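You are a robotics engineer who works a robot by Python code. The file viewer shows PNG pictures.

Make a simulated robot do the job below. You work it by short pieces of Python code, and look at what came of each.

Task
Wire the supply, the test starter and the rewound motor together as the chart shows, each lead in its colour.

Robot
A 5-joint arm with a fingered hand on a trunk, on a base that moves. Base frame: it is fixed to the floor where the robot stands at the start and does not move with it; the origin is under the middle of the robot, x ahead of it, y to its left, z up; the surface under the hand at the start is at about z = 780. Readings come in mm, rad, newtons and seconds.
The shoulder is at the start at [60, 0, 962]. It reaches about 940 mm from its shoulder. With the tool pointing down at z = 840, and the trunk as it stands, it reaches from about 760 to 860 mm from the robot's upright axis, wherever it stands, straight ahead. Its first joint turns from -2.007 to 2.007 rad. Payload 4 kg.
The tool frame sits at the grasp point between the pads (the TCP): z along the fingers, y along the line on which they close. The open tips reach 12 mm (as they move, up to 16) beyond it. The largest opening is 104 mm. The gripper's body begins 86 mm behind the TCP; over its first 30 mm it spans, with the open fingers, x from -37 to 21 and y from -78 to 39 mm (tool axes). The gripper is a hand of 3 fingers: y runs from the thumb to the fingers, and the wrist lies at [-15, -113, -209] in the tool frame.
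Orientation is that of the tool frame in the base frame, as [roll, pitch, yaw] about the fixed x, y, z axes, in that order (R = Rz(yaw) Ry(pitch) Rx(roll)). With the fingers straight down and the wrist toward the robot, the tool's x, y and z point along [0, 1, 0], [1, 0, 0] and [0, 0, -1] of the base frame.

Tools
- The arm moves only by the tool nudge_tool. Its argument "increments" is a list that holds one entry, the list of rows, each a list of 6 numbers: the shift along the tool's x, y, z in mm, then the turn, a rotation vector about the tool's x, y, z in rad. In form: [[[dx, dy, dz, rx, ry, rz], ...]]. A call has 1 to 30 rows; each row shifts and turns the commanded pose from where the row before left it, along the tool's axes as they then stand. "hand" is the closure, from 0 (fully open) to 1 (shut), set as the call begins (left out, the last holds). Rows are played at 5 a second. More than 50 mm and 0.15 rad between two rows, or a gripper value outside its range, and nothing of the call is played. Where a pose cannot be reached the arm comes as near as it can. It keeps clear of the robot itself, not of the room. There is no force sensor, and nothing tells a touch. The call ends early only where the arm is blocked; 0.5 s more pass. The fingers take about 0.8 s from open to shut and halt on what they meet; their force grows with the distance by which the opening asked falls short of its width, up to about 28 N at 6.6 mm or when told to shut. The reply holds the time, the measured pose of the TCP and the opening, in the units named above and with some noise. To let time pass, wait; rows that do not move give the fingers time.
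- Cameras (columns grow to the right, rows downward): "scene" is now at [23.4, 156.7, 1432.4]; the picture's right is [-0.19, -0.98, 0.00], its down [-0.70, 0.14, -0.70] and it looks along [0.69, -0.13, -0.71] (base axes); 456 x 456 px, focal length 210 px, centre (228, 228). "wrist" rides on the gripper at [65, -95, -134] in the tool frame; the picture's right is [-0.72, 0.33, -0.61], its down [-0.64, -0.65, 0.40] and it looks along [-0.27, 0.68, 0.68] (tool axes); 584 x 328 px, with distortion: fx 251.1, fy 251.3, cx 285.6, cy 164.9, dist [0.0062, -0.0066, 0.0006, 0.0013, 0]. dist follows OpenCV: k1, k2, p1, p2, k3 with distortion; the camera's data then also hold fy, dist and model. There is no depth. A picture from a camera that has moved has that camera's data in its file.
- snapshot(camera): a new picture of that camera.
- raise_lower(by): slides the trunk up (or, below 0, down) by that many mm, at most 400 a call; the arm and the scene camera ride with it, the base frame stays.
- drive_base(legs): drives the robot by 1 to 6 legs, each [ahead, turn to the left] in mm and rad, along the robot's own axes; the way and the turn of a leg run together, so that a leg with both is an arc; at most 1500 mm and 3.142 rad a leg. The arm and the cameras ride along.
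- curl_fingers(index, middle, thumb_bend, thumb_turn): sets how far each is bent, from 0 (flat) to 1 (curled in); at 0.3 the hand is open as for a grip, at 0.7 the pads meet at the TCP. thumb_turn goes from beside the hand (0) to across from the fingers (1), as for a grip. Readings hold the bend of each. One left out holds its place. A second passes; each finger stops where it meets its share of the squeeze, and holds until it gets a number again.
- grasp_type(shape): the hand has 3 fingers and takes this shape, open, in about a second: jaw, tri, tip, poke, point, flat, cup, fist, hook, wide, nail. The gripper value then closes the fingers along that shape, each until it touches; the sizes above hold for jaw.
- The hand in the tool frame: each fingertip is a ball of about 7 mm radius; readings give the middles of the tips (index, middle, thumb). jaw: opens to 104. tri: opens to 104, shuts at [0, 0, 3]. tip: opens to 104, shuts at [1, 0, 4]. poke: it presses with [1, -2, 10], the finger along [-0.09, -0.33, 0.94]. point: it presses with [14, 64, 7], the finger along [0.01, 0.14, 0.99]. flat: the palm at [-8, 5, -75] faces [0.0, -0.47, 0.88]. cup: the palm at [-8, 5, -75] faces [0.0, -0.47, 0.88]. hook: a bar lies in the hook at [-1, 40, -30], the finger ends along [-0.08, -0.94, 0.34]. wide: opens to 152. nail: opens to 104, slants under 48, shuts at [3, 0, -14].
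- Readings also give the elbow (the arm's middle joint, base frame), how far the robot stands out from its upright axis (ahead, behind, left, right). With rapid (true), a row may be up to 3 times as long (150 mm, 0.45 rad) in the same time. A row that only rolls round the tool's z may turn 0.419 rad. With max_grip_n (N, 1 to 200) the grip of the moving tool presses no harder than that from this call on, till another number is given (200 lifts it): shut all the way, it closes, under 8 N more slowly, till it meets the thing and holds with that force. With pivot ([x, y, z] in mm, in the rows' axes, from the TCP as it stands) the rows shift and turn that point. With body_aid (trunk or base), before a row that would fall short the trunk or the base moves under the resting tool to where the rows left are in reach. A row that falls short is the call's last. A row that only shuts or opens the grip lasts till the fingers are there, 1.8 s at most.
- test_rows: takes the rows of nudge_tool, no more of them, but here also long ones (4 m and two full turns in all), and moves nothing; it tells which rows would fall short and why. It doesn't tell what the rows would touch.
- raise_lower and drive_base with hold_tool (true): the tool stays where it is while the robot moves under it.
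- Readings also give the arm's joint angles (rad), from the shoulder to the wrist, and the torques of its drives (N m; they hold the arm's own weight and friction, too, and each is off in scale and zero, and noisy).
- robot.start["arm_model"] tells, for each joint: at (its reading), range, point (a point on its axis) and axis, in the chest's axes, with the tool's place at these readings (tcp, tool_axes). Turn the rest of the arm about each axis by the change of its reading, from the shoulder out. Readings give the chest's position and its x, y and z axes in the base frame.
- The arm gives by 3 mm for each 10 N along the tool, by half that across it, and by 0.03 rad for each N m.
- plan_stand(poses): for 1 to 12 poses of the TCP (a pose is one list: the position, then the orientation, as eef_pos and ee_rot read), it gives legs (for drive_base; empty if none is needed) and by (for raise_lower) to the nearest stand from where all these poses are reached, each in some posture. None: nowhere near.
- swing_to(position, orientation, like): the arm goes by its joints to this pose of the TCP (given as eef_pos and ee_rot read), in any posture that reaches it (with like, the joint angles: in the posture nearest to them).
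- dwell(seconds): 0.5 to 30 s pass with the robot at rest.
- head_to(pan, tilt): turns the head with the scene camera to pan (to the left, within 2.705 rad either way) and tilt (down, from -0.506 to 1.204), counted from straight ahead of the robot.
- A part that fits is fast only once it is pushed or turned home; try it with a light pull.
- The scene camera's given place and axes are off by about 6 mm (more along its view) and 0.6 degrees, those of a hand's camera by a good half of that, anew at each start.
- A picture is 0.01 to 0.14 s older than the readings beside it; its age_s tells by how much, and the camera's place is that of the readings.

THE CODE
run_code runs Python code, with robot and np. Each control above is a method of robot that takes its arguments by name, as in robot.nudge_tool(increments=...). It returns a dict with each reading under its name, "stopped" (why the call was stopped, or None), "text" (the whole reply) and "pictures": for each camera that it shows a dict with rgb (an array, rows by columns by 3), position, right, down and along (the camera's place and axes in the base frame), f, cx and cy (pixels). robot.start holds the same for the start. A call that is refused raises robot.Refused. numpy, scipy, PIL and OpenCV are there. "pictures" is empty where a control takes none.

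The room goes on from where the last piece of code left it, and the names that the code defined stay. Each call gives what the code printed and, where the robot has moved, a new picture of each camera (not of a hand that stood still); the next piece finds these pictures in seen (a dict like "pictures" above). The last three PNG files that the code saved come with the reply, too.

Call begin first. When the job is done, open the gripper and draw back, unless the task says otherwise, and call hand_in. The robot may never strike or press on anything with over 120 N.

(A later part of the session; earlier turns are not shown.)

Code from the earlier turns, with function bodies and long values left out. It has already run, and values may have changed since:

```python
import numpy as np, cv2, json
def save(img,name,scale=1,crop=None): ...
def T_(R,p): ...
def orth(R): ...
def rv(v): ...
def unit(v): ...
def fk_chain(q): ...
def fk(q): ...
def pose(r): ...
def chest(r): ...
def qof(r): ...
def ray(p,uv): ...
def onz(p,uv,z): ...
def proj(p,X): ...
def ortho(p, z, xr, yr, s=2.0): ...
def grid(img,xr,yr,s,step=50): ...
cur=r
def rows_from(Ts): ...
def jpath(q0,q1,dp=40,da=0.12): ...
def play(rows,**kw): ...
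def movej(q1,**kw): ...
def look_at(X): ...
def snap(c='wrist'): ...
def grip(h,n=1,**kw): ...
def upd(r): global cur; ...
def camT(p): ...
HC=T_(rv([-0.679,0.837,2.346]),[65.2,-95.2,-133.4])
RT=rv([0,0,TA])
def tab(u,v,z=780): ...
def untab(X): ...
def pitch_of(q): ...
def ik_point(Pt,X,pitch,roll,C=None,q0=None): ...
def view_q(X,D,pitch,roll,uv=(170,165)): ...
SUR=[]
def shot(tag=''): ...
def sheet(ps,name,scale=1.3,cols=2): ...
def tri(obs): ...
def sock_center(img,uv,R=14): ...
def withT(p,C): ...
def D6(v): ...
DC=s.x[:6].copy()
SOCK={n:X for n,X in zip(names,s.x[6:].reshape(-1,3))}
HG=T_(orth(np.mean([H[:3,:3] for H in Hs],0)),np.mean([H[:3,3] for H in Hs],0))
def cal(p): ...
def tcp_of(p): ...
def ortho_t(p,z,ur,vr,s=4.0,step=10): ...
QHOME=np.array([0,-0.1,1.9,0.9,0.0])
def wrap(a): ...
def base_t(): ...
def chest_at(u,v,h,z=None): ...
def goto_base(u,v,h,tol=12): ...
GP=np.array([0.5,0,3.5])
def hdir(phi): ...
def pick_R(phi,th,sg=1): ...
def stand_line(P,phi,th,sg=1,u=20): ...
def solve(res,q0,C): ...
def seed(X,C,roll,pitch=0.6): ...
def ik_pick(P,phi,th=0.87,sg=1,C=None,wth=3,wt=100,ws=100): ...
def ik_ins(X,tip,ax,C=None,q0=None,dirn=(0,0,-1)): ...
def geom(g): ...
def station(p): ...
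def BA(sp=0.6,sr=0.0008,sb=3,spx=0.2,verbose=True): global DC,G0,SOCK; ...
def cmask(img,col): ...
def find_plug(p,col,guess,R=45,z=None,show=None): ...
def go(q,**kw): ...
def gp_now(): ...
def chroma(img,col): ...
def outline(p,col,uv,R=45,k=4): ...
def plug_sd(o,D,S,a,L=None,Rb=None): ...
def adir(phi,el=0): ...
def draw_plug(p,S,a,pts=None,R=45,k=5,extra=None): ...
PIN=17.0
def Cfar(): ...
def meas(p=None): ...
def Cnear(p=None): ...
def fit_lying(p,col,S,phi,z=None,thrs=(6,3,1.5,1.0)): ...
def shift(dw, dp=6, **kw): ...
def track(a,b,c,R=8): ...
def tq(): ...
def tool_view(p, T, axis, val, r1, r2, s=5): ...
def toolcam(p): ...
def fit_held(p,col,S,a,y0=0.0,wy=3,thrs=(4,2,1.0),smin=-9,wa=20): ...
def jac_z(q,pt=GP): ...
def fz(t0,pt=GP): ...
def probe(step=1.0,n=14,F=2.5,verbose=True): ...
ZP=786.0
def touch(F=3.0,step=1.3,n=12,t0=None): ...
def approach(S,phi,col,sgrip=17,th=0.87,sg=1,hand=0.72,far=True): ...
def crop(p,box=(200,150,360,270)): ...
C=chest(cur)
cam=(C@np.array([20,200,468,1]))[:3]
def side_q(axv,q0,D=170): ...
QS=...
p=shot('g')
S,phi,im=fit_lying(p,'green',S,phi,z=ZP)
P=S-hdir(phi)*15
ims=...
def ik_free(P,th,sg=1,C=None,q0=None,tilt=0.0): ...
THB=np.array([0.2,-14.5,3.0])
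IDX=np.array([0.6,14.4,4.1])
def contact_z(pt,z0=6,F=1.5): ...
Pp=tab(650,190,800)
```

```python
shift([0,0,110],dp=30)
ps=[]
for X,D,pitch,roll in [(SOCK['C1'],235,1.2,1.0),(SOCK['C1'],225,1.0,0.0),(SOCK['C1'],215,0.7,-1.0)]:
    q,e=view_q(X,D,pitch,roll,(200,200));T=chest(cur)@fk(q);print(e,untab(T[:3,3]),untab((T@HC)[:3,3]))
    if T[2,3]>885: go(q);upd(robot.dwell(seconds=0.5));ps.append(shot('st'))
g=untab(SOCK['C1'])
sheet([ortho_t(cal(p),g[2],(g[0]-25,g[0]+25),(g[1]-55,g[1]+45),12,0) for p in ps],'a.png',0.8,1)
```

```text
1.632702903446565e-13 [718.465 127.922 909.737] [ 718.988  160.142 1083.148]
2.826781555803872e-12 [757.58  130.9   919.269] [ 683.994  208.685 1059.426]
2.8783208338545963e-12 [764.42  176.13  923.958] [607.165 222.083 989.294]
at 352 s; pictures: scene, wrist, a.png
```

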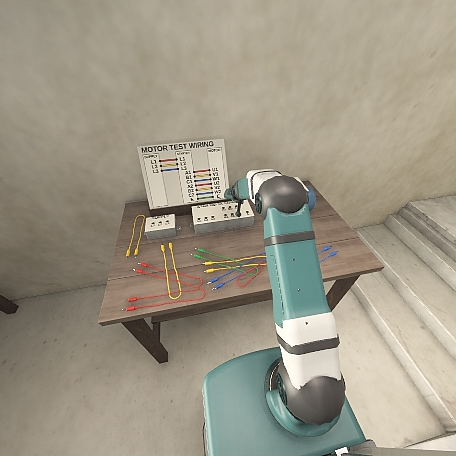

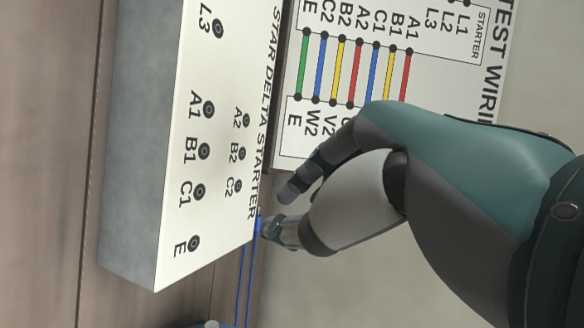

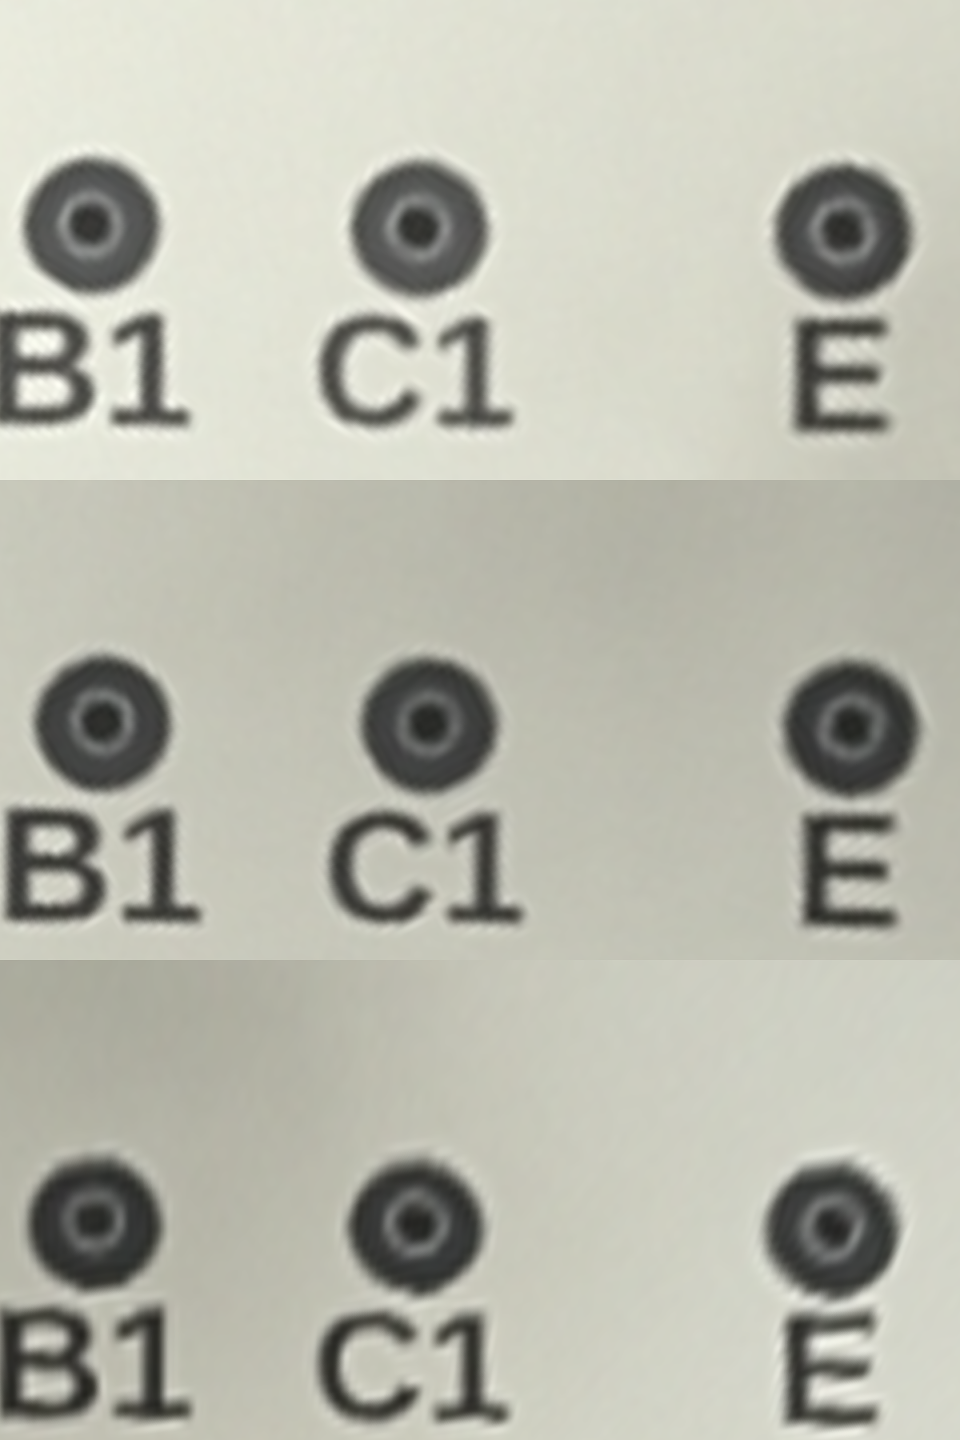

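```python
_s=5;_r=np.hypot(*np.meshgrid(np.arange(-9*_s,9*_s+1),np.arange(-9*_s,9*_s+1)))/_s
TPL=cv2.GaussianBlur(np.where(_r>7,190,np.where((_r>2.2)&(_r<3.3),105,np.where(_r<=2.2,35,65))).astype(np.float32),(0,0),0.55*_s)
TMASK=(_r<8.6).astype(np.float32)
def det_sock(pc,X,R=7):
    g=untab(X);w=9+R
    im=ortho_t(pc,g[2],(g[0]-w-0.1,g[0]+w),(g[1]-w-0.1,g[1]+w),_s,0)
    if (im.sum(2)==0).mean()>0.25: return None,0
    m=cv2.matchTemplate(im.astype(np.float32).mean(2),TPL,cv2.TM_CCOEFF_NORMED,mask=TMASK);m=np.nan_to_num(m,nan=0,posinf=0,neginf=0)
    j,i=np.unravel_index(m.argmax(),m.shape)
    if j in(0,m.shape[0]-1) or i in (0,m.shape[1]-1): return None,0
    dj=0.5*(m[j-1,i]-m[j+1,i])/(m[j-1,i]-2*m[j,i]+m[j+1,i]);di=0.5*(m[j,i-1]-m[j,i+1])/(m[j,i-1]-2*m[j,i]+m[j,i+1])
    Y=tab(g[0]+R-(j+dj)/_s,g[1]+R-(i+di)/_s,g[2])
    return proj(pc,Y)[0],float(m[j,i])
def det_all(pc,R=8,thr=0.9,only=None):
    out={}
    for n,X in SOCK.items():
        if only and n not in only: continue
        uv=proj(pc,X)[0];d=X-pc['position']
        if d@pc['along']<50 or not(8<uv[0]<576 and 8<uv[1]<320) or np.linalg.norm(d)>430 or -d[2]/np.linalg.norm(d)<0.25: continue
        c,sc=det_sock(pc,X,R)
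        if c is not None and sc>thr: out[n]=(c,sc)
    return out
OBS=[]
use=list(range(0,9))+[12]+[len(SUR)-3,len(SUR)-2,len(SUR)-1,14,15]
for i in use:
    d=det_all(cal(SUR[i]),R=9);print(i,{k:round(v[1],2) for k,v in d.items()})
    OBS+=[(i,n,v[0]) for n,v in d.items()]
# touch plate between L3 and A1 row
Pp=tab(790,215,866)
go(ik_free(Pp+[0,0,50],np.radians(20),tilt=np.radians(-12)));go(ik_free(Pp,np.radians(20),tilt=np.radians(-12)))
print(contact_z(IDX));shift([0,0,6]);print(contact_z(IDX));shift([0,0,60],dp=20)
```

```text
0 {}
1 {'mU1': 0.98, 'mV1': 0.99, 'mW1': 0.99, 'mE': 0.99, 'mW2': 0.99, 'mU2': 0.98, 'mV2': 0.99}
2 {'mU1': 0.99, 'mV1': 0.99, 'mW1': 0.99, 'mE': 0.99, 'mW2': 0.98, 'mU2': 0.99, 'mV2': 0.99}
3 {'mU1': 0.99, 'mV1': 0.99, 'mW1': 0.99, 'mE': 0.99, 'mW2': 0.98, 'mU2': 0.99, 'mV2': 0.99}
4 {'mU1': 0.99, 'mV1': 0.99, 'mW1': 0.99, 'mE': 0.99, 'mW2': 0.98, 'mU2': 0.98, 'mV2': 0.98}
5 {'A1': 0.99, 'A2': 0.98, 'L1': 0.98, 'B1': 0.98, 'B2': 0.98, 'L2': 0.98, 'C1': 0.98, 'C2': 0.99, 'L3': 0.98, 'E': 0.98}
6 {'A1': 0.99, 'A2': 0.99, 'L1': 0.98, 'B1': 0.99, 'B2': 0.99, 'L2': 0.99, 'C1': 0.99, 'C2': 0.99, 'L3': 0.99, 'E': 0.98}
7 {'A1': 0.99, 'A2': 0.99, 'L1': 0.99, 'B1': 0.99, 'B2': 0.99, 'L2': 0.99, 'C1': 0.99, 'C2': 0.98, 'L3': 0.99, 'mW1': 0.98, 'mW2': 0.98, 'mU2': 0.98, 'mV2': 0.98}
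8 {'A1': 0.99, 'A2': 0.98, 'L1': 0.99, 'B1': 0.99, 'B2': 0.99, 'L2': 0.98, 'C1': 0.99, 'C2': 0.98, 'L3': 0.98, 'E': 0.98}
12 {'A2': 0.93, 'L1': 0.97, 'sL1': 0.96, 'L2': 0.97, 'sL2': 0.97, 'C2': 0.93, 'sL3': 0.96, 'E': 0.93}
27 {'A1': 0.98, 'A2': 0.98, 'B1': 0.99, 'B2': 0.98, 'C1': 0.99, 'C2': 0.98, 'L3': 0.98, 'E': 0.98, 'mU1': 0.97, 'mV1': 0.97, 'mW1': 0.98}
28 {'A1': 0.98, 'A2': 0.98, 'B1': 0.99, 'B2': 0.99, 'C1': 0.99, 'C2': 0.98, 'L3': 0.98, 'E': 0.98}
29 {'A1': 0.98, 'A2': 0.97, 'B1': 0.98, 'B2': 0.96, 'C1': 0.98, 'C2': 0.97, 'L3': 0.97, 'E': 0.98}
14 {'A1': 0.92, 'L1': 0.94, 'B1': 0.91, 'L2': 0.94, 'sL2': 0.94, 'L3': 0.92, 'sL3': 0.94}
15 {'L1': 0.97, 'L2': 0.98, 'E': 0.97}
[[859.3, 1.5], [859.0, 3.9]]
[[859.2, 2.5], [857.7, 3.9]]
at 364 s; pictures: scene, wrist
```

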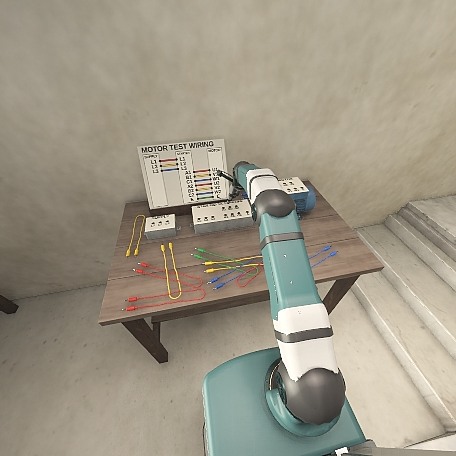

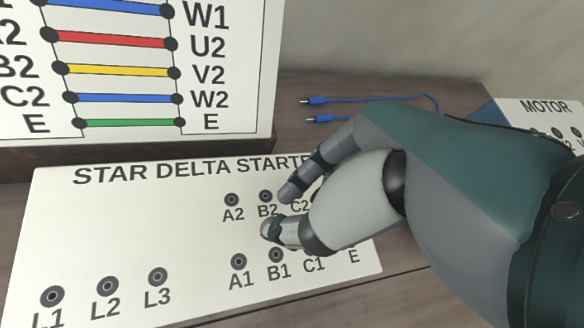

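```python
p=shot('st');d=det_all(cal(p),R=9);OBS+=[(len(SUR)-1,n,v[0]) for n,v in d.items()]
BA(sb=2)
HT=HG@D6(DC)
print([(i,s_['tag']) for i,s_ in enumerate(SUR)])
ims=[]
for i in [21,22,23]:
    a=SUR[i];T=tcp_of(a)
    ft=np.array(a['r']['fingertips'])
    St=np.array([10,0,17.]);at=np.array([0.68,0,0.73])
    S1,a1,im=fit_held(a,'green',St,at,y0=-1 if i>21 else 2,smin=-14,thrs=(5,3,1.5,1));ims.append(im)
    print(i,S1,a1,untab((T@np.r_[S1,1])[:3]),T[:3,:3]@(S1-17*a1-(ft[0]+ft[2])/2),ft[[0,2]].tolist())
sheet(ims,'a.png',1,3)
```

```text
DC [-2.743  2.769 -2.291 -4.894  1.148 -3.078] sd [0.445 0.385 0.839 1.163 0.886 0.997]
G [ 767.865  239.81   850.528   -0.01    33.936   56.876  131.717 -111.794  767.085  -38.971  955.386   -0.01    52.932  797.825  592.985  840.018   -0.01 ] 
sd [0.584 0.375 0.782 0.001 0.048 0.098 0.19  0.175 0.539 0.321 0.865 0.001 0.107 1.315 0.996 1.    0.008]
B [[-0.    -0.     0.   ]
 [ 0.061  0.376 -0.755]]
1 7 0.02 [-0.111  0.11   0.033 -0.111 -0.012  0.087]
2 7 0.05 [ 0.075  0.009 -0.21  -0.082 -0.013  0.295]
3 7 0.03 [ 0.316 -0.027 -0.157  0.029  0.084 -0.116]
4 7 0.07 [-0.304 -0.497  0.079  0.421 -0.02  -0.267]
5 10 0.04 [-0.116  0.201  0.441 -0.064  0.133 -0.178]
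6 10 0.04 [ 0.225  0.238 -0.761 -0.166 -0.115  0.007]
7 13 0.03 [ 0.224 -0.346 -0.726  0.131  0.182  0.152]
8 10 0.04 [-0.634 -0.308 -0.669  0.156 -0.389 -0.476]
12 8 0.06 [ 0.228  0.68   0.327 -0.347  0.069 -0.586]
14 7 0.04 [ 0.006 -0.163 -0.238  0.128 -0.014  0.045]
15 3 0.37 [-0.618  0.061 -0.233  0.137 -0.443  1.632]
27 11 0.05 [ 0.371  0.247  1.398 -0.288 -0.045 -1.205]
28 8 0.05 [-0.157 -0.769  0.632  0.037  0.001  0.373]
29 8 0.05 [ 1.292  0.339 -0.277 -0.077  0.532 -0.293]
30 9 0.04 [-0.628  0.217  0.662  0.038  0.065  0.764]
[(0, 'far'), (1, 'mot'), (2, 'mot'), (3, 'mot'), (4, 'mot'), (5, 'st'), (6, 'st'), (7, 'st'), (8, 'st'), (9, 'st'), (10, 'st'), (11, 'g'), (12, 'g'), (13, 'g'), (14, 'g'), (15, 'g'), (16, 'g'), (17, 'g'), (18, 'held'), (19, 'held'), (20, 'pick'), (21, ''), (22, ''), (23, ''), (24, ''), (25, 'g'), (26, ''), (27, 'st'), (28, 'st'), (29, 'st'), (30, 'st')]
21 [ 8.565  2.098 17.745] [0.685 0.007 0.729] [635.808 395.898 785.761] [ 0.477 -3.129 -3.287] [[-0.7, 20.0, 4.9], [1.4, -21.6, 3.5]]
22 [ 8.663 -0.512 18.544] [0.663 0.028 0.749] [635.702 395.743 784.823] [-0.647 -1.33  -3.628] [[1.2, 9.5, 5.6], [0.7, -12.8, 3.0]]
23 [ 7.598 -0.874 18.969] [0.647 0.007 0.762] [634.685 398.125 789.938] [-0.684 -1.648 -3.843] [[1.2, 9.5, 5.6], [-0.3, -13.3, 3.4]]
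at 364 s; pictures: a.png
```

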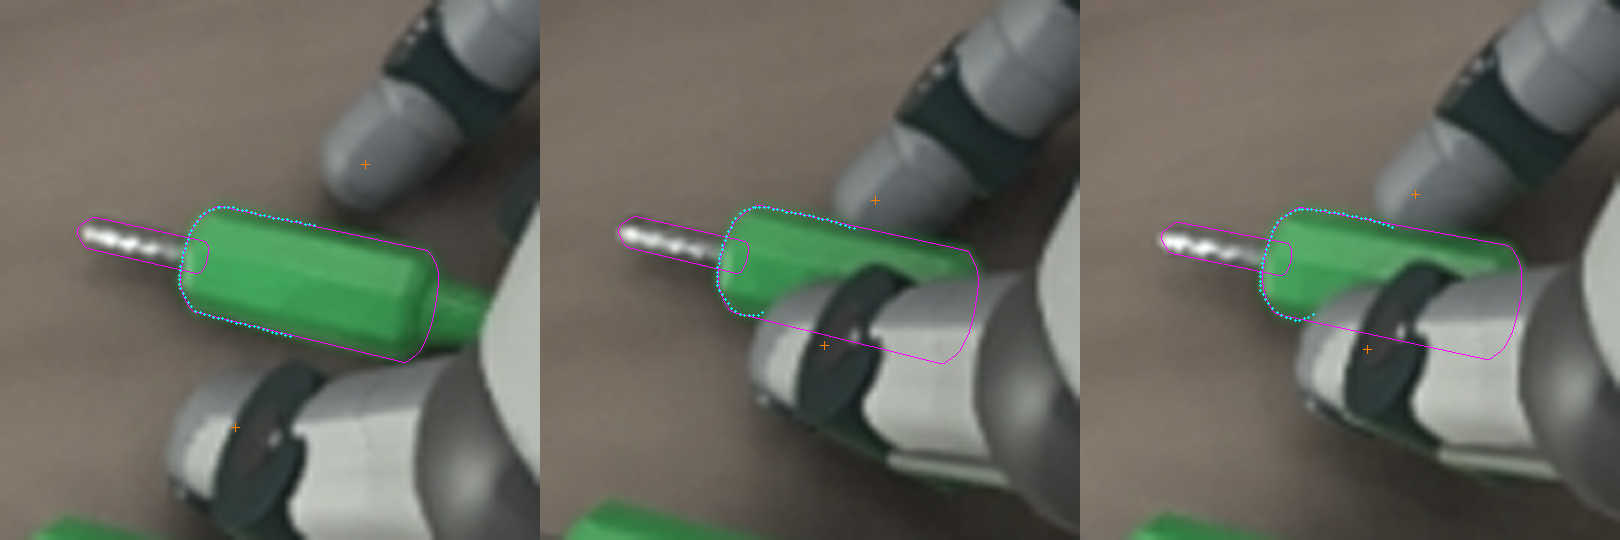

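```python
ZP=785.8;ZT=779.8
S=S+RT@np.array([-4,3,0])
S,phi,t0,im=approach(S,phi,'green',hand=0.76)
touch(9.0,t0=t0);ims=[]
def hstat(col,tag='',S0=None,a0=None):
    a=shot();T=tcp_of(a);ft=np.array(cur['fingertips']);m=(ft[0]+ft[2])/2
    try:
        S1,a1,im=fit_held(a,col,np.array([10,0,17.]) if S0 is None else S0,np.array([0.68,0,0.73]) if a0 is None else a0,y0=-1,smin=-14,thrs=(5,3,1.5,1))
        print(tag,cur['time_s'],'w',cur['width'],'S',S1,'th %.1f'%np.degrees(np.arctan2(a1[2],a1[0])),'z %.1f'%(T@np.r_[S1,1])[2],ft.tolist(),'F %.1f'%fz(t0))
    except Exception as e: print(tag,e)
    return crop(a,(225,165,335,255))
ims.append(hstat('green','open'))
grip(1.0,8,max_grip_n=8);ims.append(hstat('green','shut'))
upd(robot.dwell(seconds=1.5));ims.append(hstat('green','wait'))
shift([0,0,8],dp=8);ims.append(hstat('green','lift'))
for k in range(4):
    upd(robot.dwell(seconds=0.5*(k+1)));ims.append(hstat('green','wait'))
sheet(ims,'a.png',4,4)
```

```text
fit green [633.134 398.422 785.8  ] phi 56.8 n 125 rms 0.20
{'err': np.float64(0.0), 'skew': np.float64(-0.0), 'tilt': np.float64(0.0), 'th': np.float64(47.0), 'sg': np.float64(1.0)}
touch z 789.5 F 9.6
open 371.8 w 25.8 S [ 9.113 -0.307 17.35 ] th 51.2 z 786.3 [[0.5, 18.9, 4.0], [-8.8, -4.1, -46.7], [1.8, -20.3, 3.1]] F 9.6
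shut 373.9 w 9.0 S [ 8.986 -0.642 20.276] th 50.9 z 784.3 [[1.1, 8.9, 3.8], [-8.5, -3.1, -55.1], [2.0, -13.7, 2.8]] F 10.2
wait 375.4 w 6.9 S [ 9.436 -0.926 21.181] th 50.0 z 783.8 [[1.4, 8.2, 3.7], [-9.4, -1.6, -57.4], [2.3, -13.3, 3.2]] F 9.1
lift 376.2 w 6.5 S [ 6.592 -1.009 22.834] th 55.3 z 784.1 [[0.3, 9.3, 4.2], [-9.4, -1.6, -57.4], [0.1, -14.0, 2.9]] F 0.2
wait 376.7 w 8.6 S [ 8.139 -0.903 20.366] th 51.3 z 787.1 [[1.4, 9.5, 4.1], [-9.2, -2.8, -55.0], [1.2, -13.3, 3.7]] F 0.3
wait 377.7 w 8.7 S [ 8.196 -0.907 20.253] th 51.6 z 787.3 [[1.4, 9.5, 4.1], [-9.2, -2.8, -55.0], [1.2, -13.3, 3.7]] F 0.4
wait 379.2 w 8.7 S [ 8.289 -0.944 20.218] th 51.2 z 787.2 [[1.4, 9.5, 4.1], [-9.2, -2.8, -55.0], [1.2, -13.3, 3.7]] F 0.4
wait 381.2 w 8.7 S [ 8.262 -0.908 20.288] th 51.0 z 787.2 [[1.4, 9.5, 4.1], [-9.2, -2.8, -55.0], [1.2, -13.3, 3.7]] F 0.3
at 381 s; pictures: scene, wrist, a.png
```

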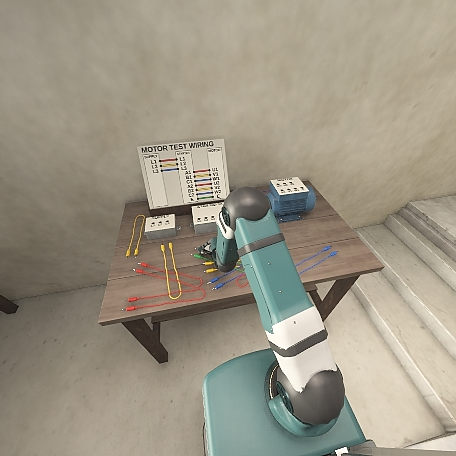

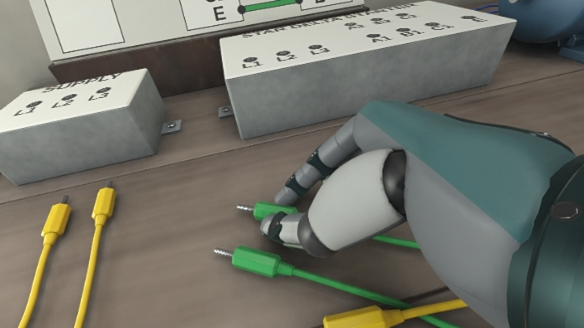

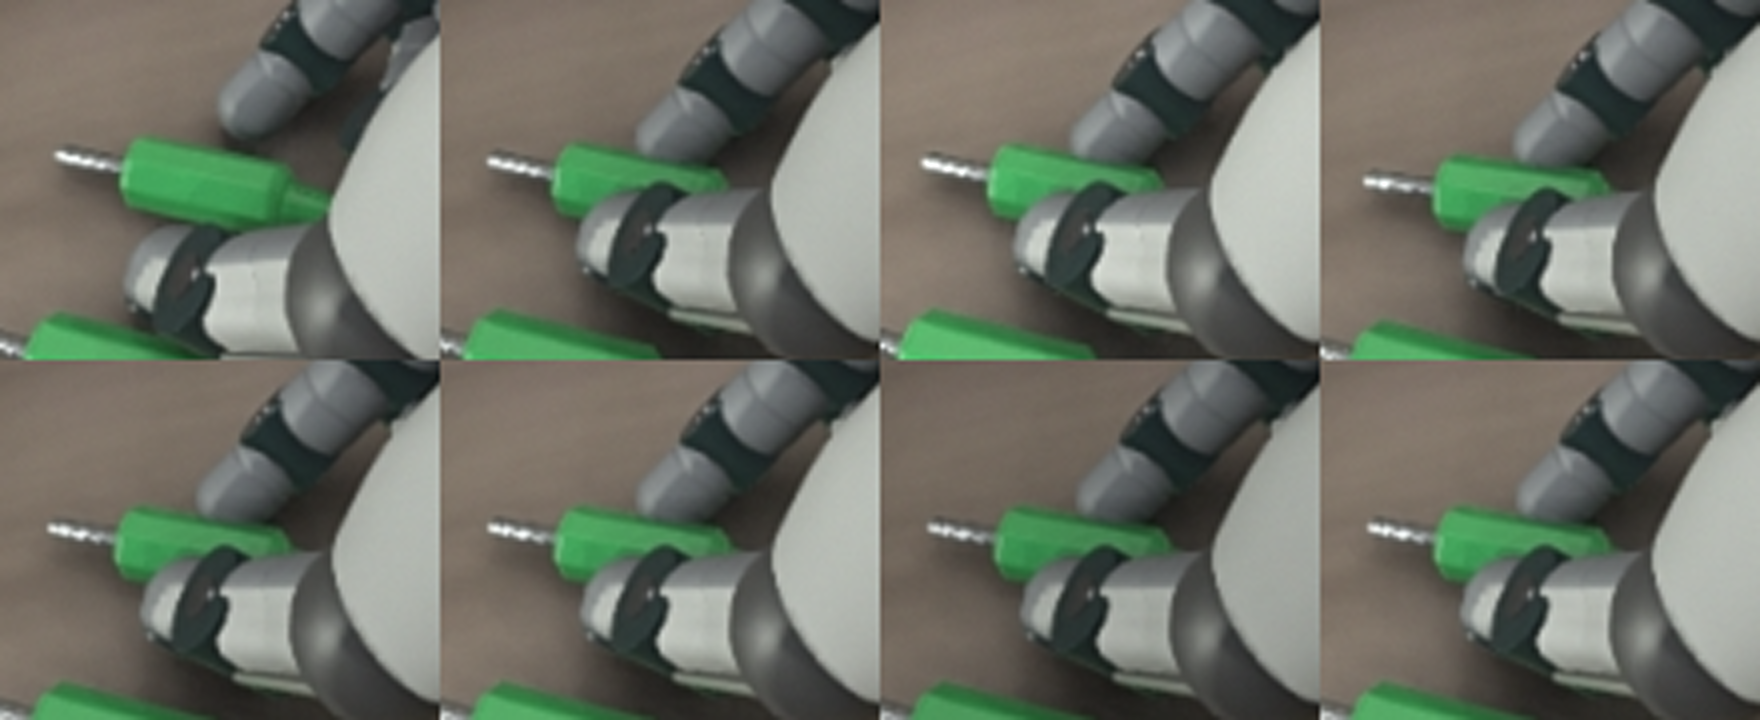

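```python
ims=[]
for k in range(4):
    shift([0,0,6 if k<2 else 15],dp=8);ims.append(hstat('green','lift'))
    upd(robot.dwell(seconds=1.0));ims.append(hstat('green','wait'))
    if cur['width']<3: break
sheet(ims,'a.png',4,4)
```

```text
lift 381.8 w 8.7 S [ 8.251 -0.96  20.172] th 51.3 z 793.7 [[1.4, 9.5, 4.1], [-9.2, -2.8, -55.0], [1.2, -13.3, 3.7]] F 0.5
wait 382.8 w 8.7 S [ 8.278 -0.899 20.196] th 51.3 z 793.5 [[1.4, 9.5, 4.1], [-9.2, -2.8, -55.0], [1.2, -13.3, 3.7]] F 0.3
lift 383.4 w 8.7 S [ 8.289 -0.906 20.173] th 51.6 z 798.0 [[1.4, 9.5, 4.1], [-9.2, -2.8, -55.0], [1.2, -13.3, 3.7]] F 0.4
wait 384.4 w 8.7 S [ 8.325 -0.928 20.1  ] th 51.2 z 797.9 [[1.4, 9.5, 4.1], [-9.2, -2.8, -55.0], [1.2, -13.3, 3.7]] F 0.2
lift 385.1 w 8.7 S [ 8.437 -0.817 19.966] th 50.7 z 813.8 [[1.4, 9.5, 4.1], [-9.2, -2.8, -55.0], [1.2, -13.3, 3.7]] F 0.2
wait 386.4 w 8.7 S [ 8.438 -0.837 19.947] th 51.0 z 813.8 [[1.4, 9.5, 4.1], [-9.2, -2.8, -55.0], [1.2, -13.3, 3.7]] F 0.3
lift 387.1 w 8.7 S [ 8.73  -0.888 19.71 ] th 48.4 z 830.8 [[1.4, 9.5, 4.1], [-9.2, -2.8, -55.0], [1.2, -13.3, 3.7]] F 0.3
wait 388.3 w 8.7 S [ 8.711 -0.871 19.746] th 49.0 z 830.3 [[1.4, 9.5, 4.1], [-9.2, -2.8, -55.0], [1.2, -13.3, 3.7]] F 0.2
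at 388 s; pictures: scene, wrist, a.png
```

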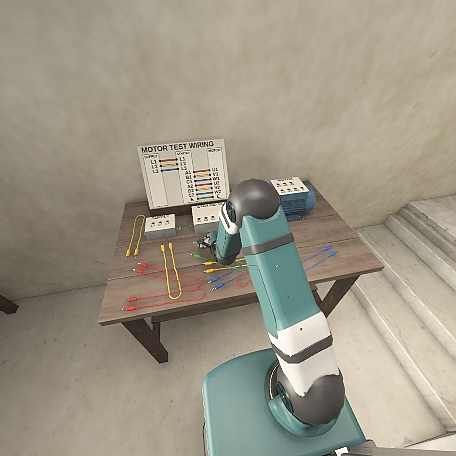

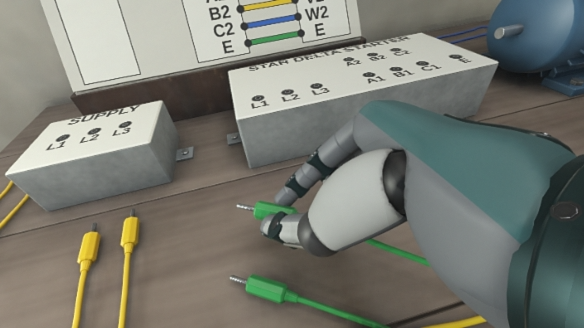

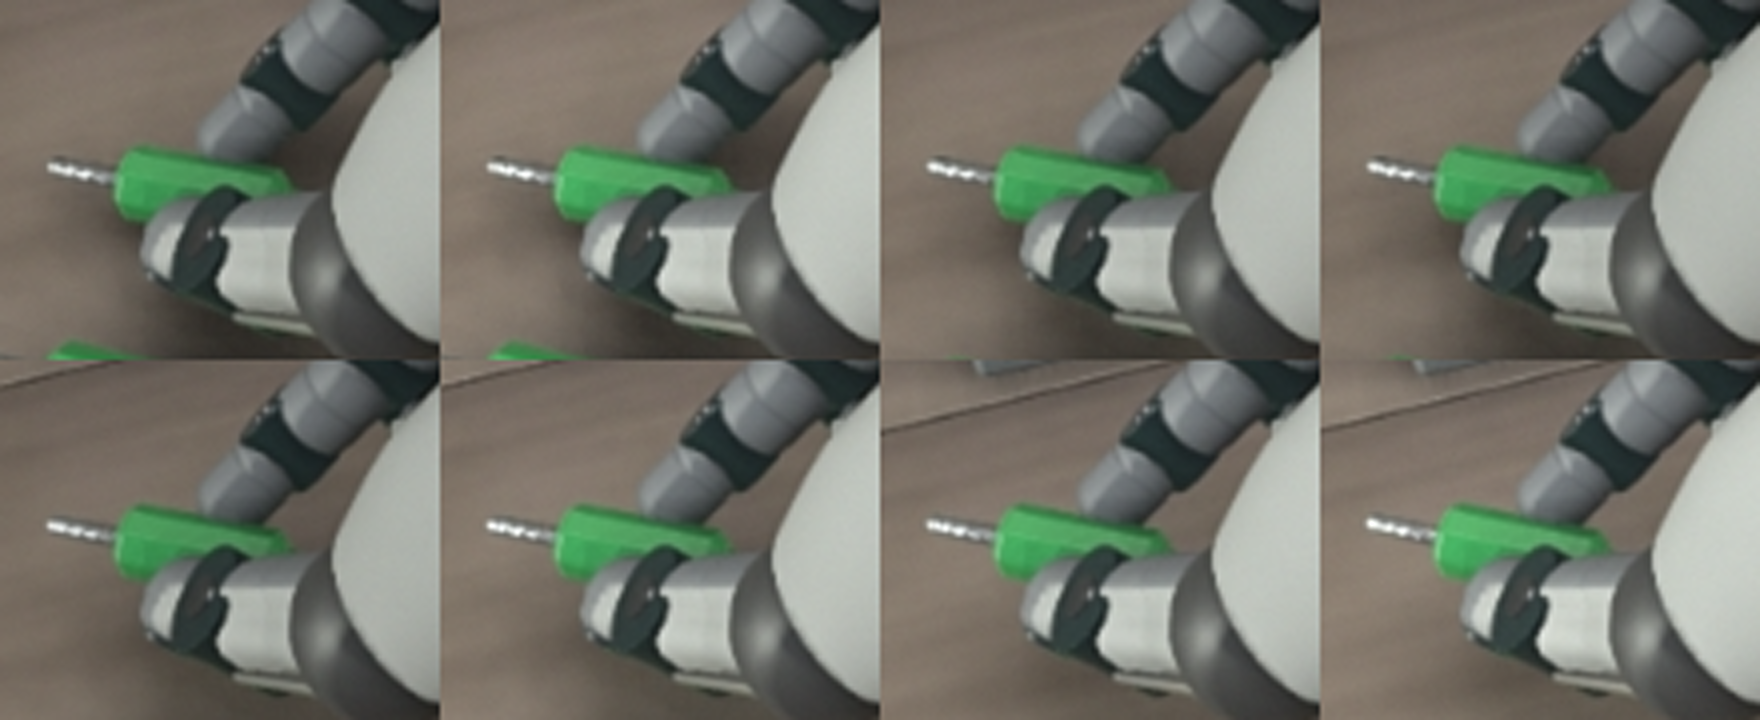

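```python
HELD=dict(S=np.array([8.7,-0.9,19.7]),a=unit([0.66,0,0.75]),col='green')
def held(tag='',show=False,y0=None,p=None):
    a=p or shot(tag);ft=np.array(cur['fingertips'])
    S1,a1,im=fit_held(a,HELD['col'],HELD['S'],HELD['a'],y0=HELD.get('y0',-1) if y0 is None else y0,smin=-14,thrs=(5,3,1.5,1))
    HELD.update(S=S1,a=a1,im=im,p=a);T=meas(a);aw=T[:3,:3]@a1
    print(tag,'w',cur['width'],'S',S1,'th %.1f ay %.1f'%(np.degrees(np.arctan2(a1[2],a1[0])),np.degrees(np.arcsin(a1[1]))),'tip',untab((T@np.r_[S1+PIN*a1,1])[:3]),'off-vert %.1f'%np.degrees(np.arccos(-aw[2])))
    return im
def slow(q,dp=20,da=0.07,**kw): return play(jpath(qof(cur),np.array(q),dp,da),**kw)
shift([0,0,90],dp=15);ims=[held('up')]
q0=qof(cur);q1,e=ik_ins(SOCK['E']+RT@[-50,40,70],HELD['S']+PIN*HELD['a'],HELD['a'],C=Cfar());print(q1,e)
for t in [0.25,0.5,0.75,1.0]:
    slow(q0+(q1-q0)*t);ims.append(held('t%.2f'%t))
    if cur['width']<3: break
sheet(ims,'a.png',0.7,5)
save(snap('scene')['rgb'],'b.png',5,(120,160,330,300))
```

```text
Traceback (most recent call last):
  File "code41", line 10, in <module>
    shift([0,0,90],dp=15);ims=[held('up')]
                               ~~~~^^^^^^
  File "code41", line 5, in held
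    S1,a1,im=fit_held(a,HELD['col'],HELD['S'],HELD['a'],y0=HELD.get('y0',-1) if y0 is None else y0,smin=-14,thrs=(5,3,1.5,1))
             ~~~~~~~~^^^^^^^^^^^^^^^^^^^^^^^^^^^^^^^^^^^^^^^^^^^^^^^^^^^^^^^^^^^^^^^^^^^^^^^^^^^^^^^^^^^^^^^^^^^^^^^^^^^^^^^^
  File "code30", line 9, in fit_held
    pts=outline(pc,col,proj(pc,x[:3]-A(x)*12)[0],R=35);sd,s_=plug_sd(pc['position'],ray(pc,pts),x[:3],A(x))
                                                                                    ~~~^^^^^^^^
  File "code3", line 30, in ray
    n=cv2.undistortPoints(uv.reshape(-1,1,2),K,np.array(p.get('dist',np.zeros(5)),float)).reshape(-1,2)
      ~~~~~~~~~~~~~~~~~~~^^^^^^^^^^^^^^^^^^^^^^^^^^^^^^^^^^^^^^^^^^^^^^^^^^^^^^^^^^^^^^^^
cv2.error: OpenCV(4.12.0) /io/opencv/modules/calib3d/src/undistort.dispatch.cpp:347: error: (-215:Assertion failed) CV_IS_MAT(_src) && CV_IS_MAT(_dst) && (_src->rows == 1 || _src->cols == 1) && (_dst->rows == 1 || _dst->cols == 1) && _src->cols + _src->rows - 1 == _dst->rows + _dst->cols - 1 && (CV_MAT_TYPE(_src->type) == CV_32FC2 || CV_MAT_TYPE(_src->type) == CV_64FC2) && (CV_MAT_TYPE(_dst->type) == CV_32FC2 || CV_MAT_TYPE(_dst->type) == CV_64FC2) in function 'cvUndistortPointsInternal'
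at 390 s; pictures: scene, wrist
```

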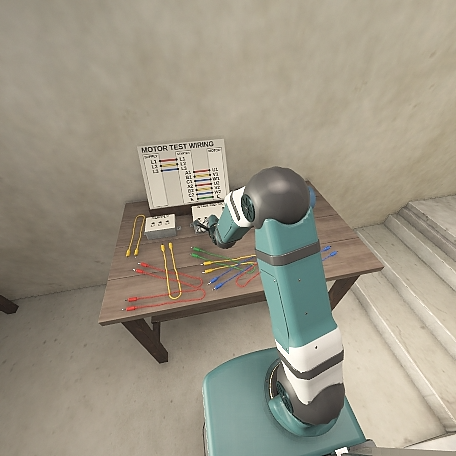

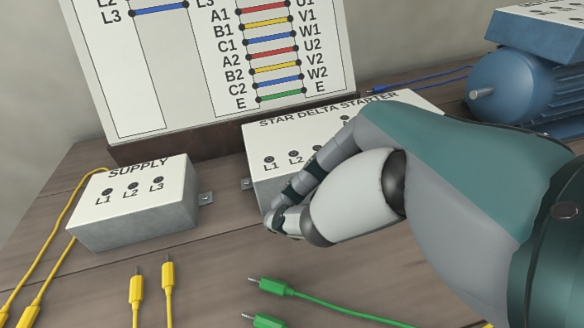

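```python
p=shot('g');pc=cal(p)
A=onz(pc,[(263,283),(289,291),(256,320),(283,328)],ZP);print(untab(A))
S=A[0];d=untab(A[0]-A[1]);phi=np.arctan2(d[1],d[0])
S,phi,im=fit_lying(p,'green',S,phi,z=ZP)
grip(0.76,2)
st,al,r_=stand_line(S-hdir(phi)*15,phi,np.radians(3),u=-20);print(st,np.degrees(al),r_)
movej(QHOME)
goto_base(st[0]-50,st[1]+10,np.radians(-20))
look_at(tab(620,350,800))
print(ik_pick(S-hdir(phi)*15,phi,0,C=Cfar()))
```

```text
[[640.64  414.122 785.8  ]
 [624.231 388.53  785.8  ]
 [606.723 427.445 785.8  ]
 [592.61  402.894 785.8  ]]
fit green [642.526 416.135 785.8  ] phi 57.0 n 98 rms 0.24
[-20.    744.712] -28.99793252825462 622.7422929146956
base [-62.92  743.879] -21.142142640327364
(array([0.116, 1.036, 1.264, 0.193, 0.108]), {'err': np.float64(0.0), 'skew': np.float64(0.0), 'tilt': np.float64(-0.0), 'th': np.float64(3.7), 'sg': np.float64(1.0)})
at 406 s; pictures: scene, wrist
```

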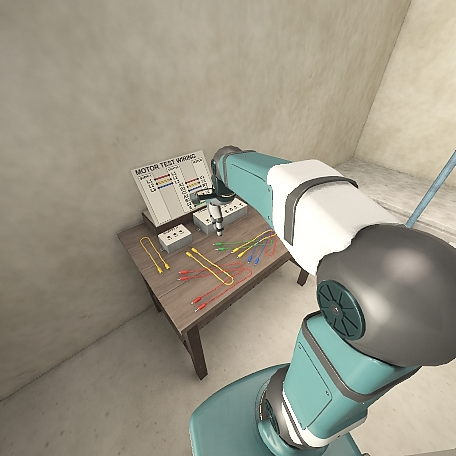

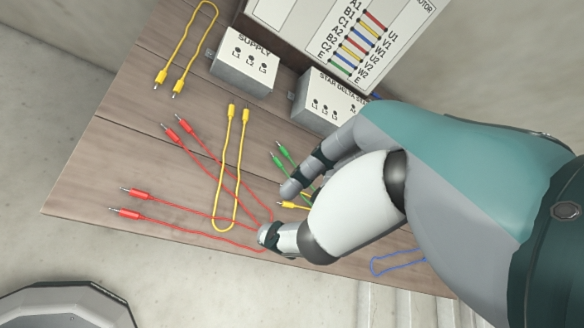

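```python
upd(robot.grasp_type(shape='tri'))
S,phi,t0,im=approach(S,phi,'green',sgrip=14.5,th=0.05,hand=0.76)
touch(6.0,t0=t0);ims=[]
S0=np.array([15,0,7.]);a0=np.array([1,0,0.05])
ims.append(hstat('green','open',S0,a0))
grip(1.0,8,max_grip_n=10);ims.append(hstat('green','shut',S0,a0))
upd(robot.dwell(seconds=1.5));ims.append(hstat('green','wait',S0,a0))
shift([0,0,8],dp=8);ims.append(hstat('green','lift',S0,a0))
for k in range(2):
    upd(robot.dwell(seconds=1));ims.append(hstat('green','wait',S0,a0))
    shift([0,0,8],dp=8);ims.append(hstat('green','lift',S0,a0))
sheet(ims,'a.png',4,4)
```

```text
fit green [640.94  417.324 785.8  ] phi 56.7 n 128 rms 0.21
{'err': np.float64(0.0), 'skew': np.float64(0.0), 'tilt': np.float64(-0.0), 'th': np.float64(4.1), 'sg': np.float64(1.0)}
touch z 788.7 F 7.6
open 416.8 w 26.4 S [13.827  0.898  6.109] th 16.2 z 787.0 [[7.8, 19.9, 3.8], [-8.6, 18.1, 3.1], [0.5, -22.2, 3.2]] F 7.6
shut 418.6 w 7.6 S [12.648 -0.409 10.65 ] th 19.1 z 782.7 [[8.7, 8.1, 4.5], [-8.3, 11.4, 2.3], [-0.1, -12.7, 3.1]] F 6.9
wait 420.1 w 7.5 S [12.677 -0.933  9.863] th 15.0 z 783.5 [[8.7, 8.1, 4.5], [-8.3, 11.4, 2.3], [-0.1, -12.7, 3.1]] F 7.0
lift 420.8 w 6.9 S [13.104 -0.908  9.579] th 14.4 z 786.2 [[8.7, 10.1, 4.0], [-8.4, 11.8, 3.3], [-0.5, -11.8, 3.1]] F -0.6
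wait 421.8 w 7.8 S [13.361 -1.118  8.238] th 10.1 z 787.5 [[8.7, 10.1, 4.0], [-7.5, 10.7, 3.5], [-0.5, -11.8, 3.1]] F -0.5
lift 422.4 w 7.8 S [13.287 -0.991  8.342] th 9.8 z 794.5 [[8.7, 10.1, 4.0], [-7.5, 10.7, 3.5], [-0.5, -11.8, 3.1]] F -0.7
wait 423.4 w 7.8 S [13.277 -0.934  8.381] th 9.9 z 794.4 [[8.7, 10.1, 4.0], [-7.5, 10.7, 3.5], [-0.5, -11.8, 3.1]] F -0.5
lift 424.1 w 7.8 S [13.221 -0.724  8.715] th 11.7 z 804.0 [[8.7, 10.1, 4.0], [-7.5, 10.7, 3.5], [-0.5, -11.8, 3.1]] F -0.9
at 424 s; pictures: scene, wrist, a.png
```

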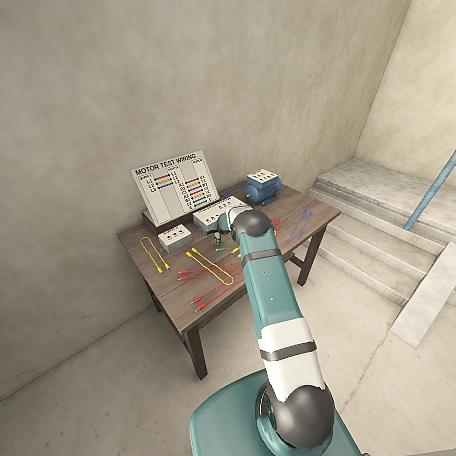

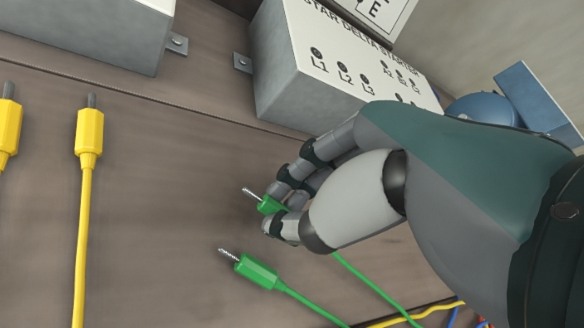

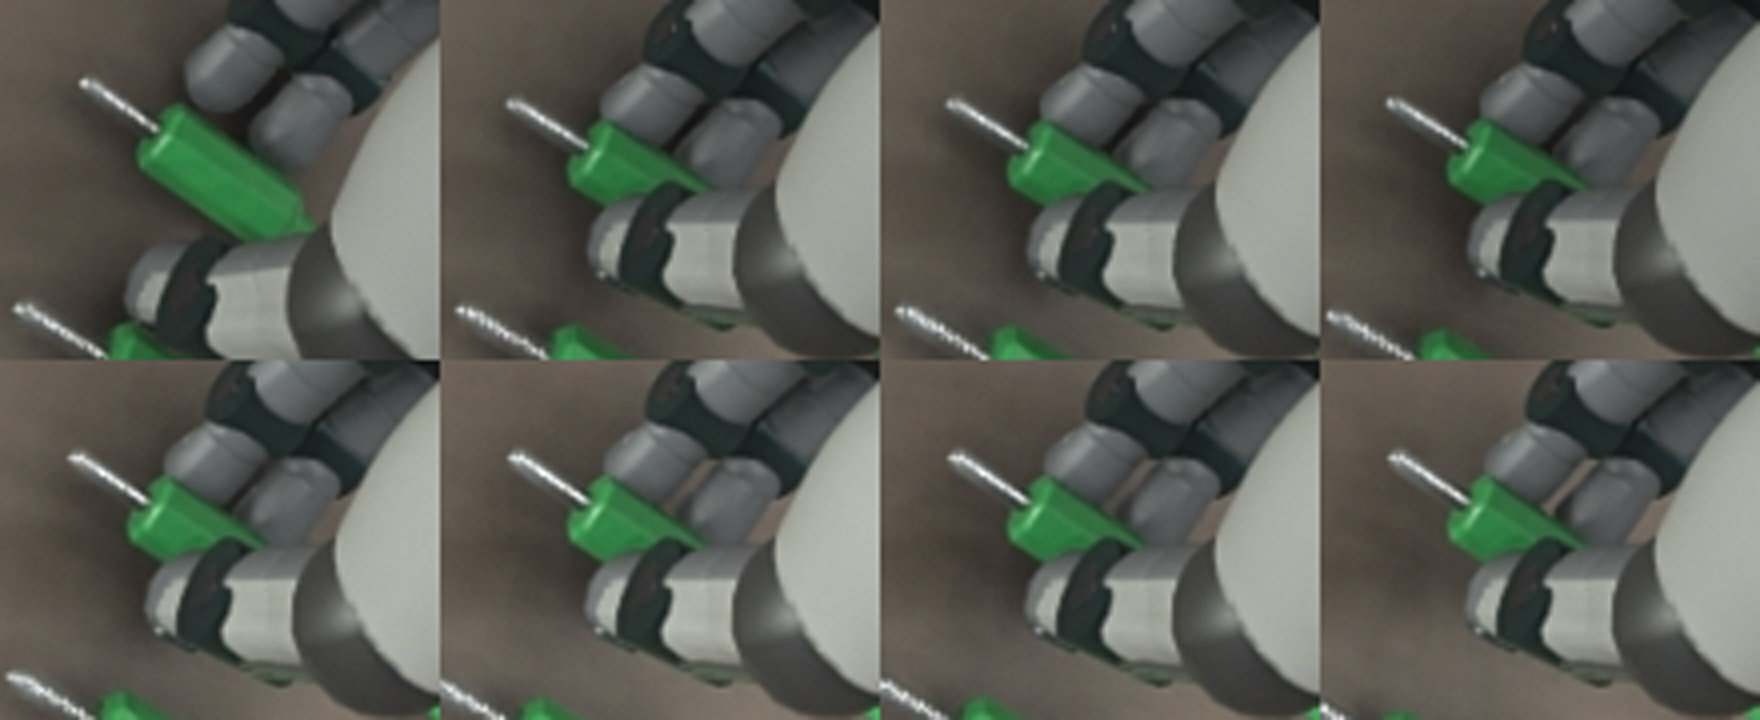

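```python
HELD.update(S=np.array([13.2,-0.8,8.5]),a=unit([1,0,0.18]))
def held_ok(): return cur['width']>3
ims=[]
for k in range(3):
    shift([0,0,35],dp=10)
    if not held_ok(): print('lost');break
    ims.append(held('up'))
if held_ok():
    q0=qof(cur);q1,e=ik_ins(tab(620,400,905),HELD['S']+PIN*HELD['a'],HELD['a'],C=Cfar());print(q0,q1,e,untab((Cfar()@fk(q1)@HC)[:3,3]))
    for t in [0.25,0.5,0.75,1.0]:
        slow(q0+(q1-q0)*t)
        if not held_ok(): print('lost');break
        ims.append(held('t%.2f'%t))
sheet(ims,'a.png',0.7,4)
save(snap('scene')['rgb'],'b.png',5,(130,160,330,300))
```

```text
up w 7.6 S [12.957 -0.901  7.851] th 7.4 ay 0.2 tip [648.714 432.971 839.463] off-vert 86.8
up w 7.6 S [12.892 -0.575  8.318] th 9.0 ay 1.3 tip [649.201 431.565 871.079] off-vert 85.2
up w 7.5 S [12.721 -0.875  7.997] th 7.3 ay 0.3 tip [648.973 431.84  907.704] off-vert 86.9
[0.113 0.817 1.281 0.396 0.12 ] [ 0.048  0.798  1.859 -0.98  -1.498] 1.858503253626676e-13 [466.501 483.46  888.58 ]
t0.25 w 7.5 S [12.994 -0.88   7.823] th 7.4 ay 0.3 tip [650.071 423.408 881.318] off-vert 70.7
t0.50 w 7.5 S [12.999 -0.178  7.363] th 6.0 ay 2.7 tip [651.134 413.413 871.375] off-vert 51.9
t0.75 w 7.5 S [13.416 -0.72   1.094] th -23.9 ay 0.8 tip [632.2   414.709 885.635] off-vert 55.5
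lost
at 437 s; pictures: scene, wrist, a.png, b.png
```

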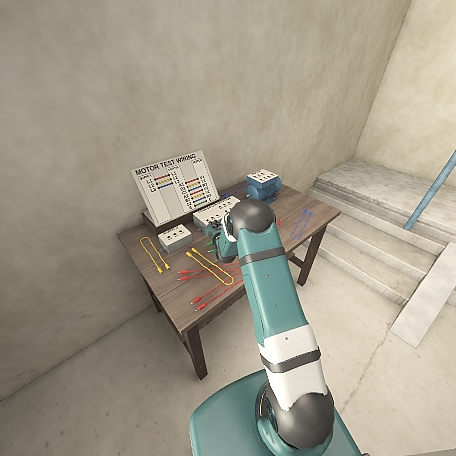

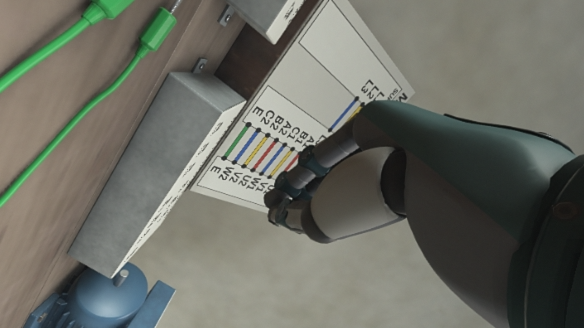

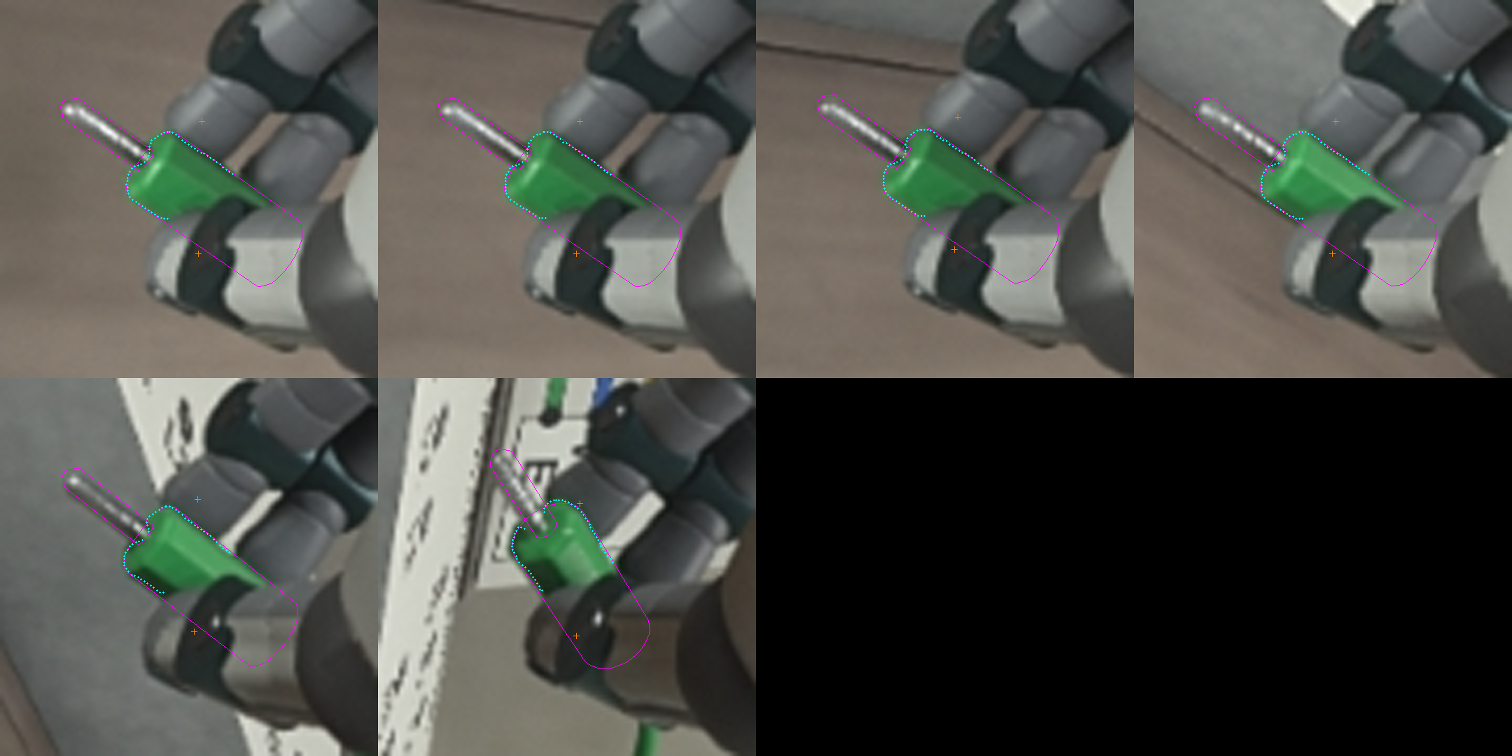

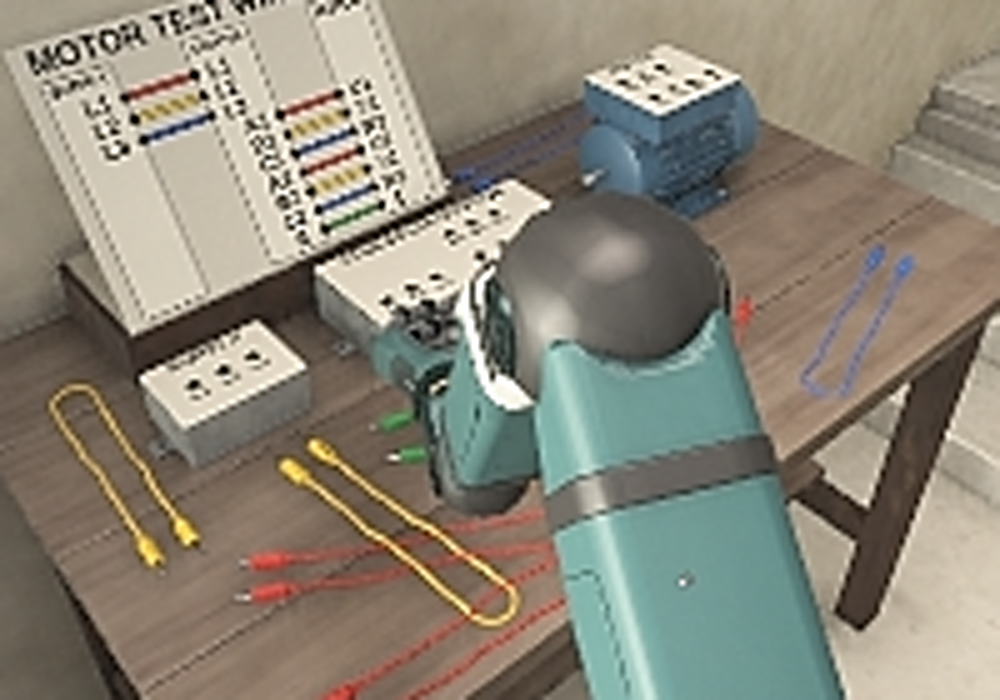

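```python
go(ik_pick(tab(640,400,900),np.radians(57),0.05,C=Cfar())[0])
upd(robot.grasp_type(shape='nail'));grip(0.76,3)
p=shot('g');print(cur['width'],cur['fingertips'])
save(ortho_t(cal(p),ZP,(500,760),(280,540),3,20),'a.png')
```

```text
25.7 [[0.9, 19.7, -13.6], [-8.7, -4.0, -47.2], [2.5, -20.5, -15.0]]
at 448 s; pictures: scene, wrist, a.png
```

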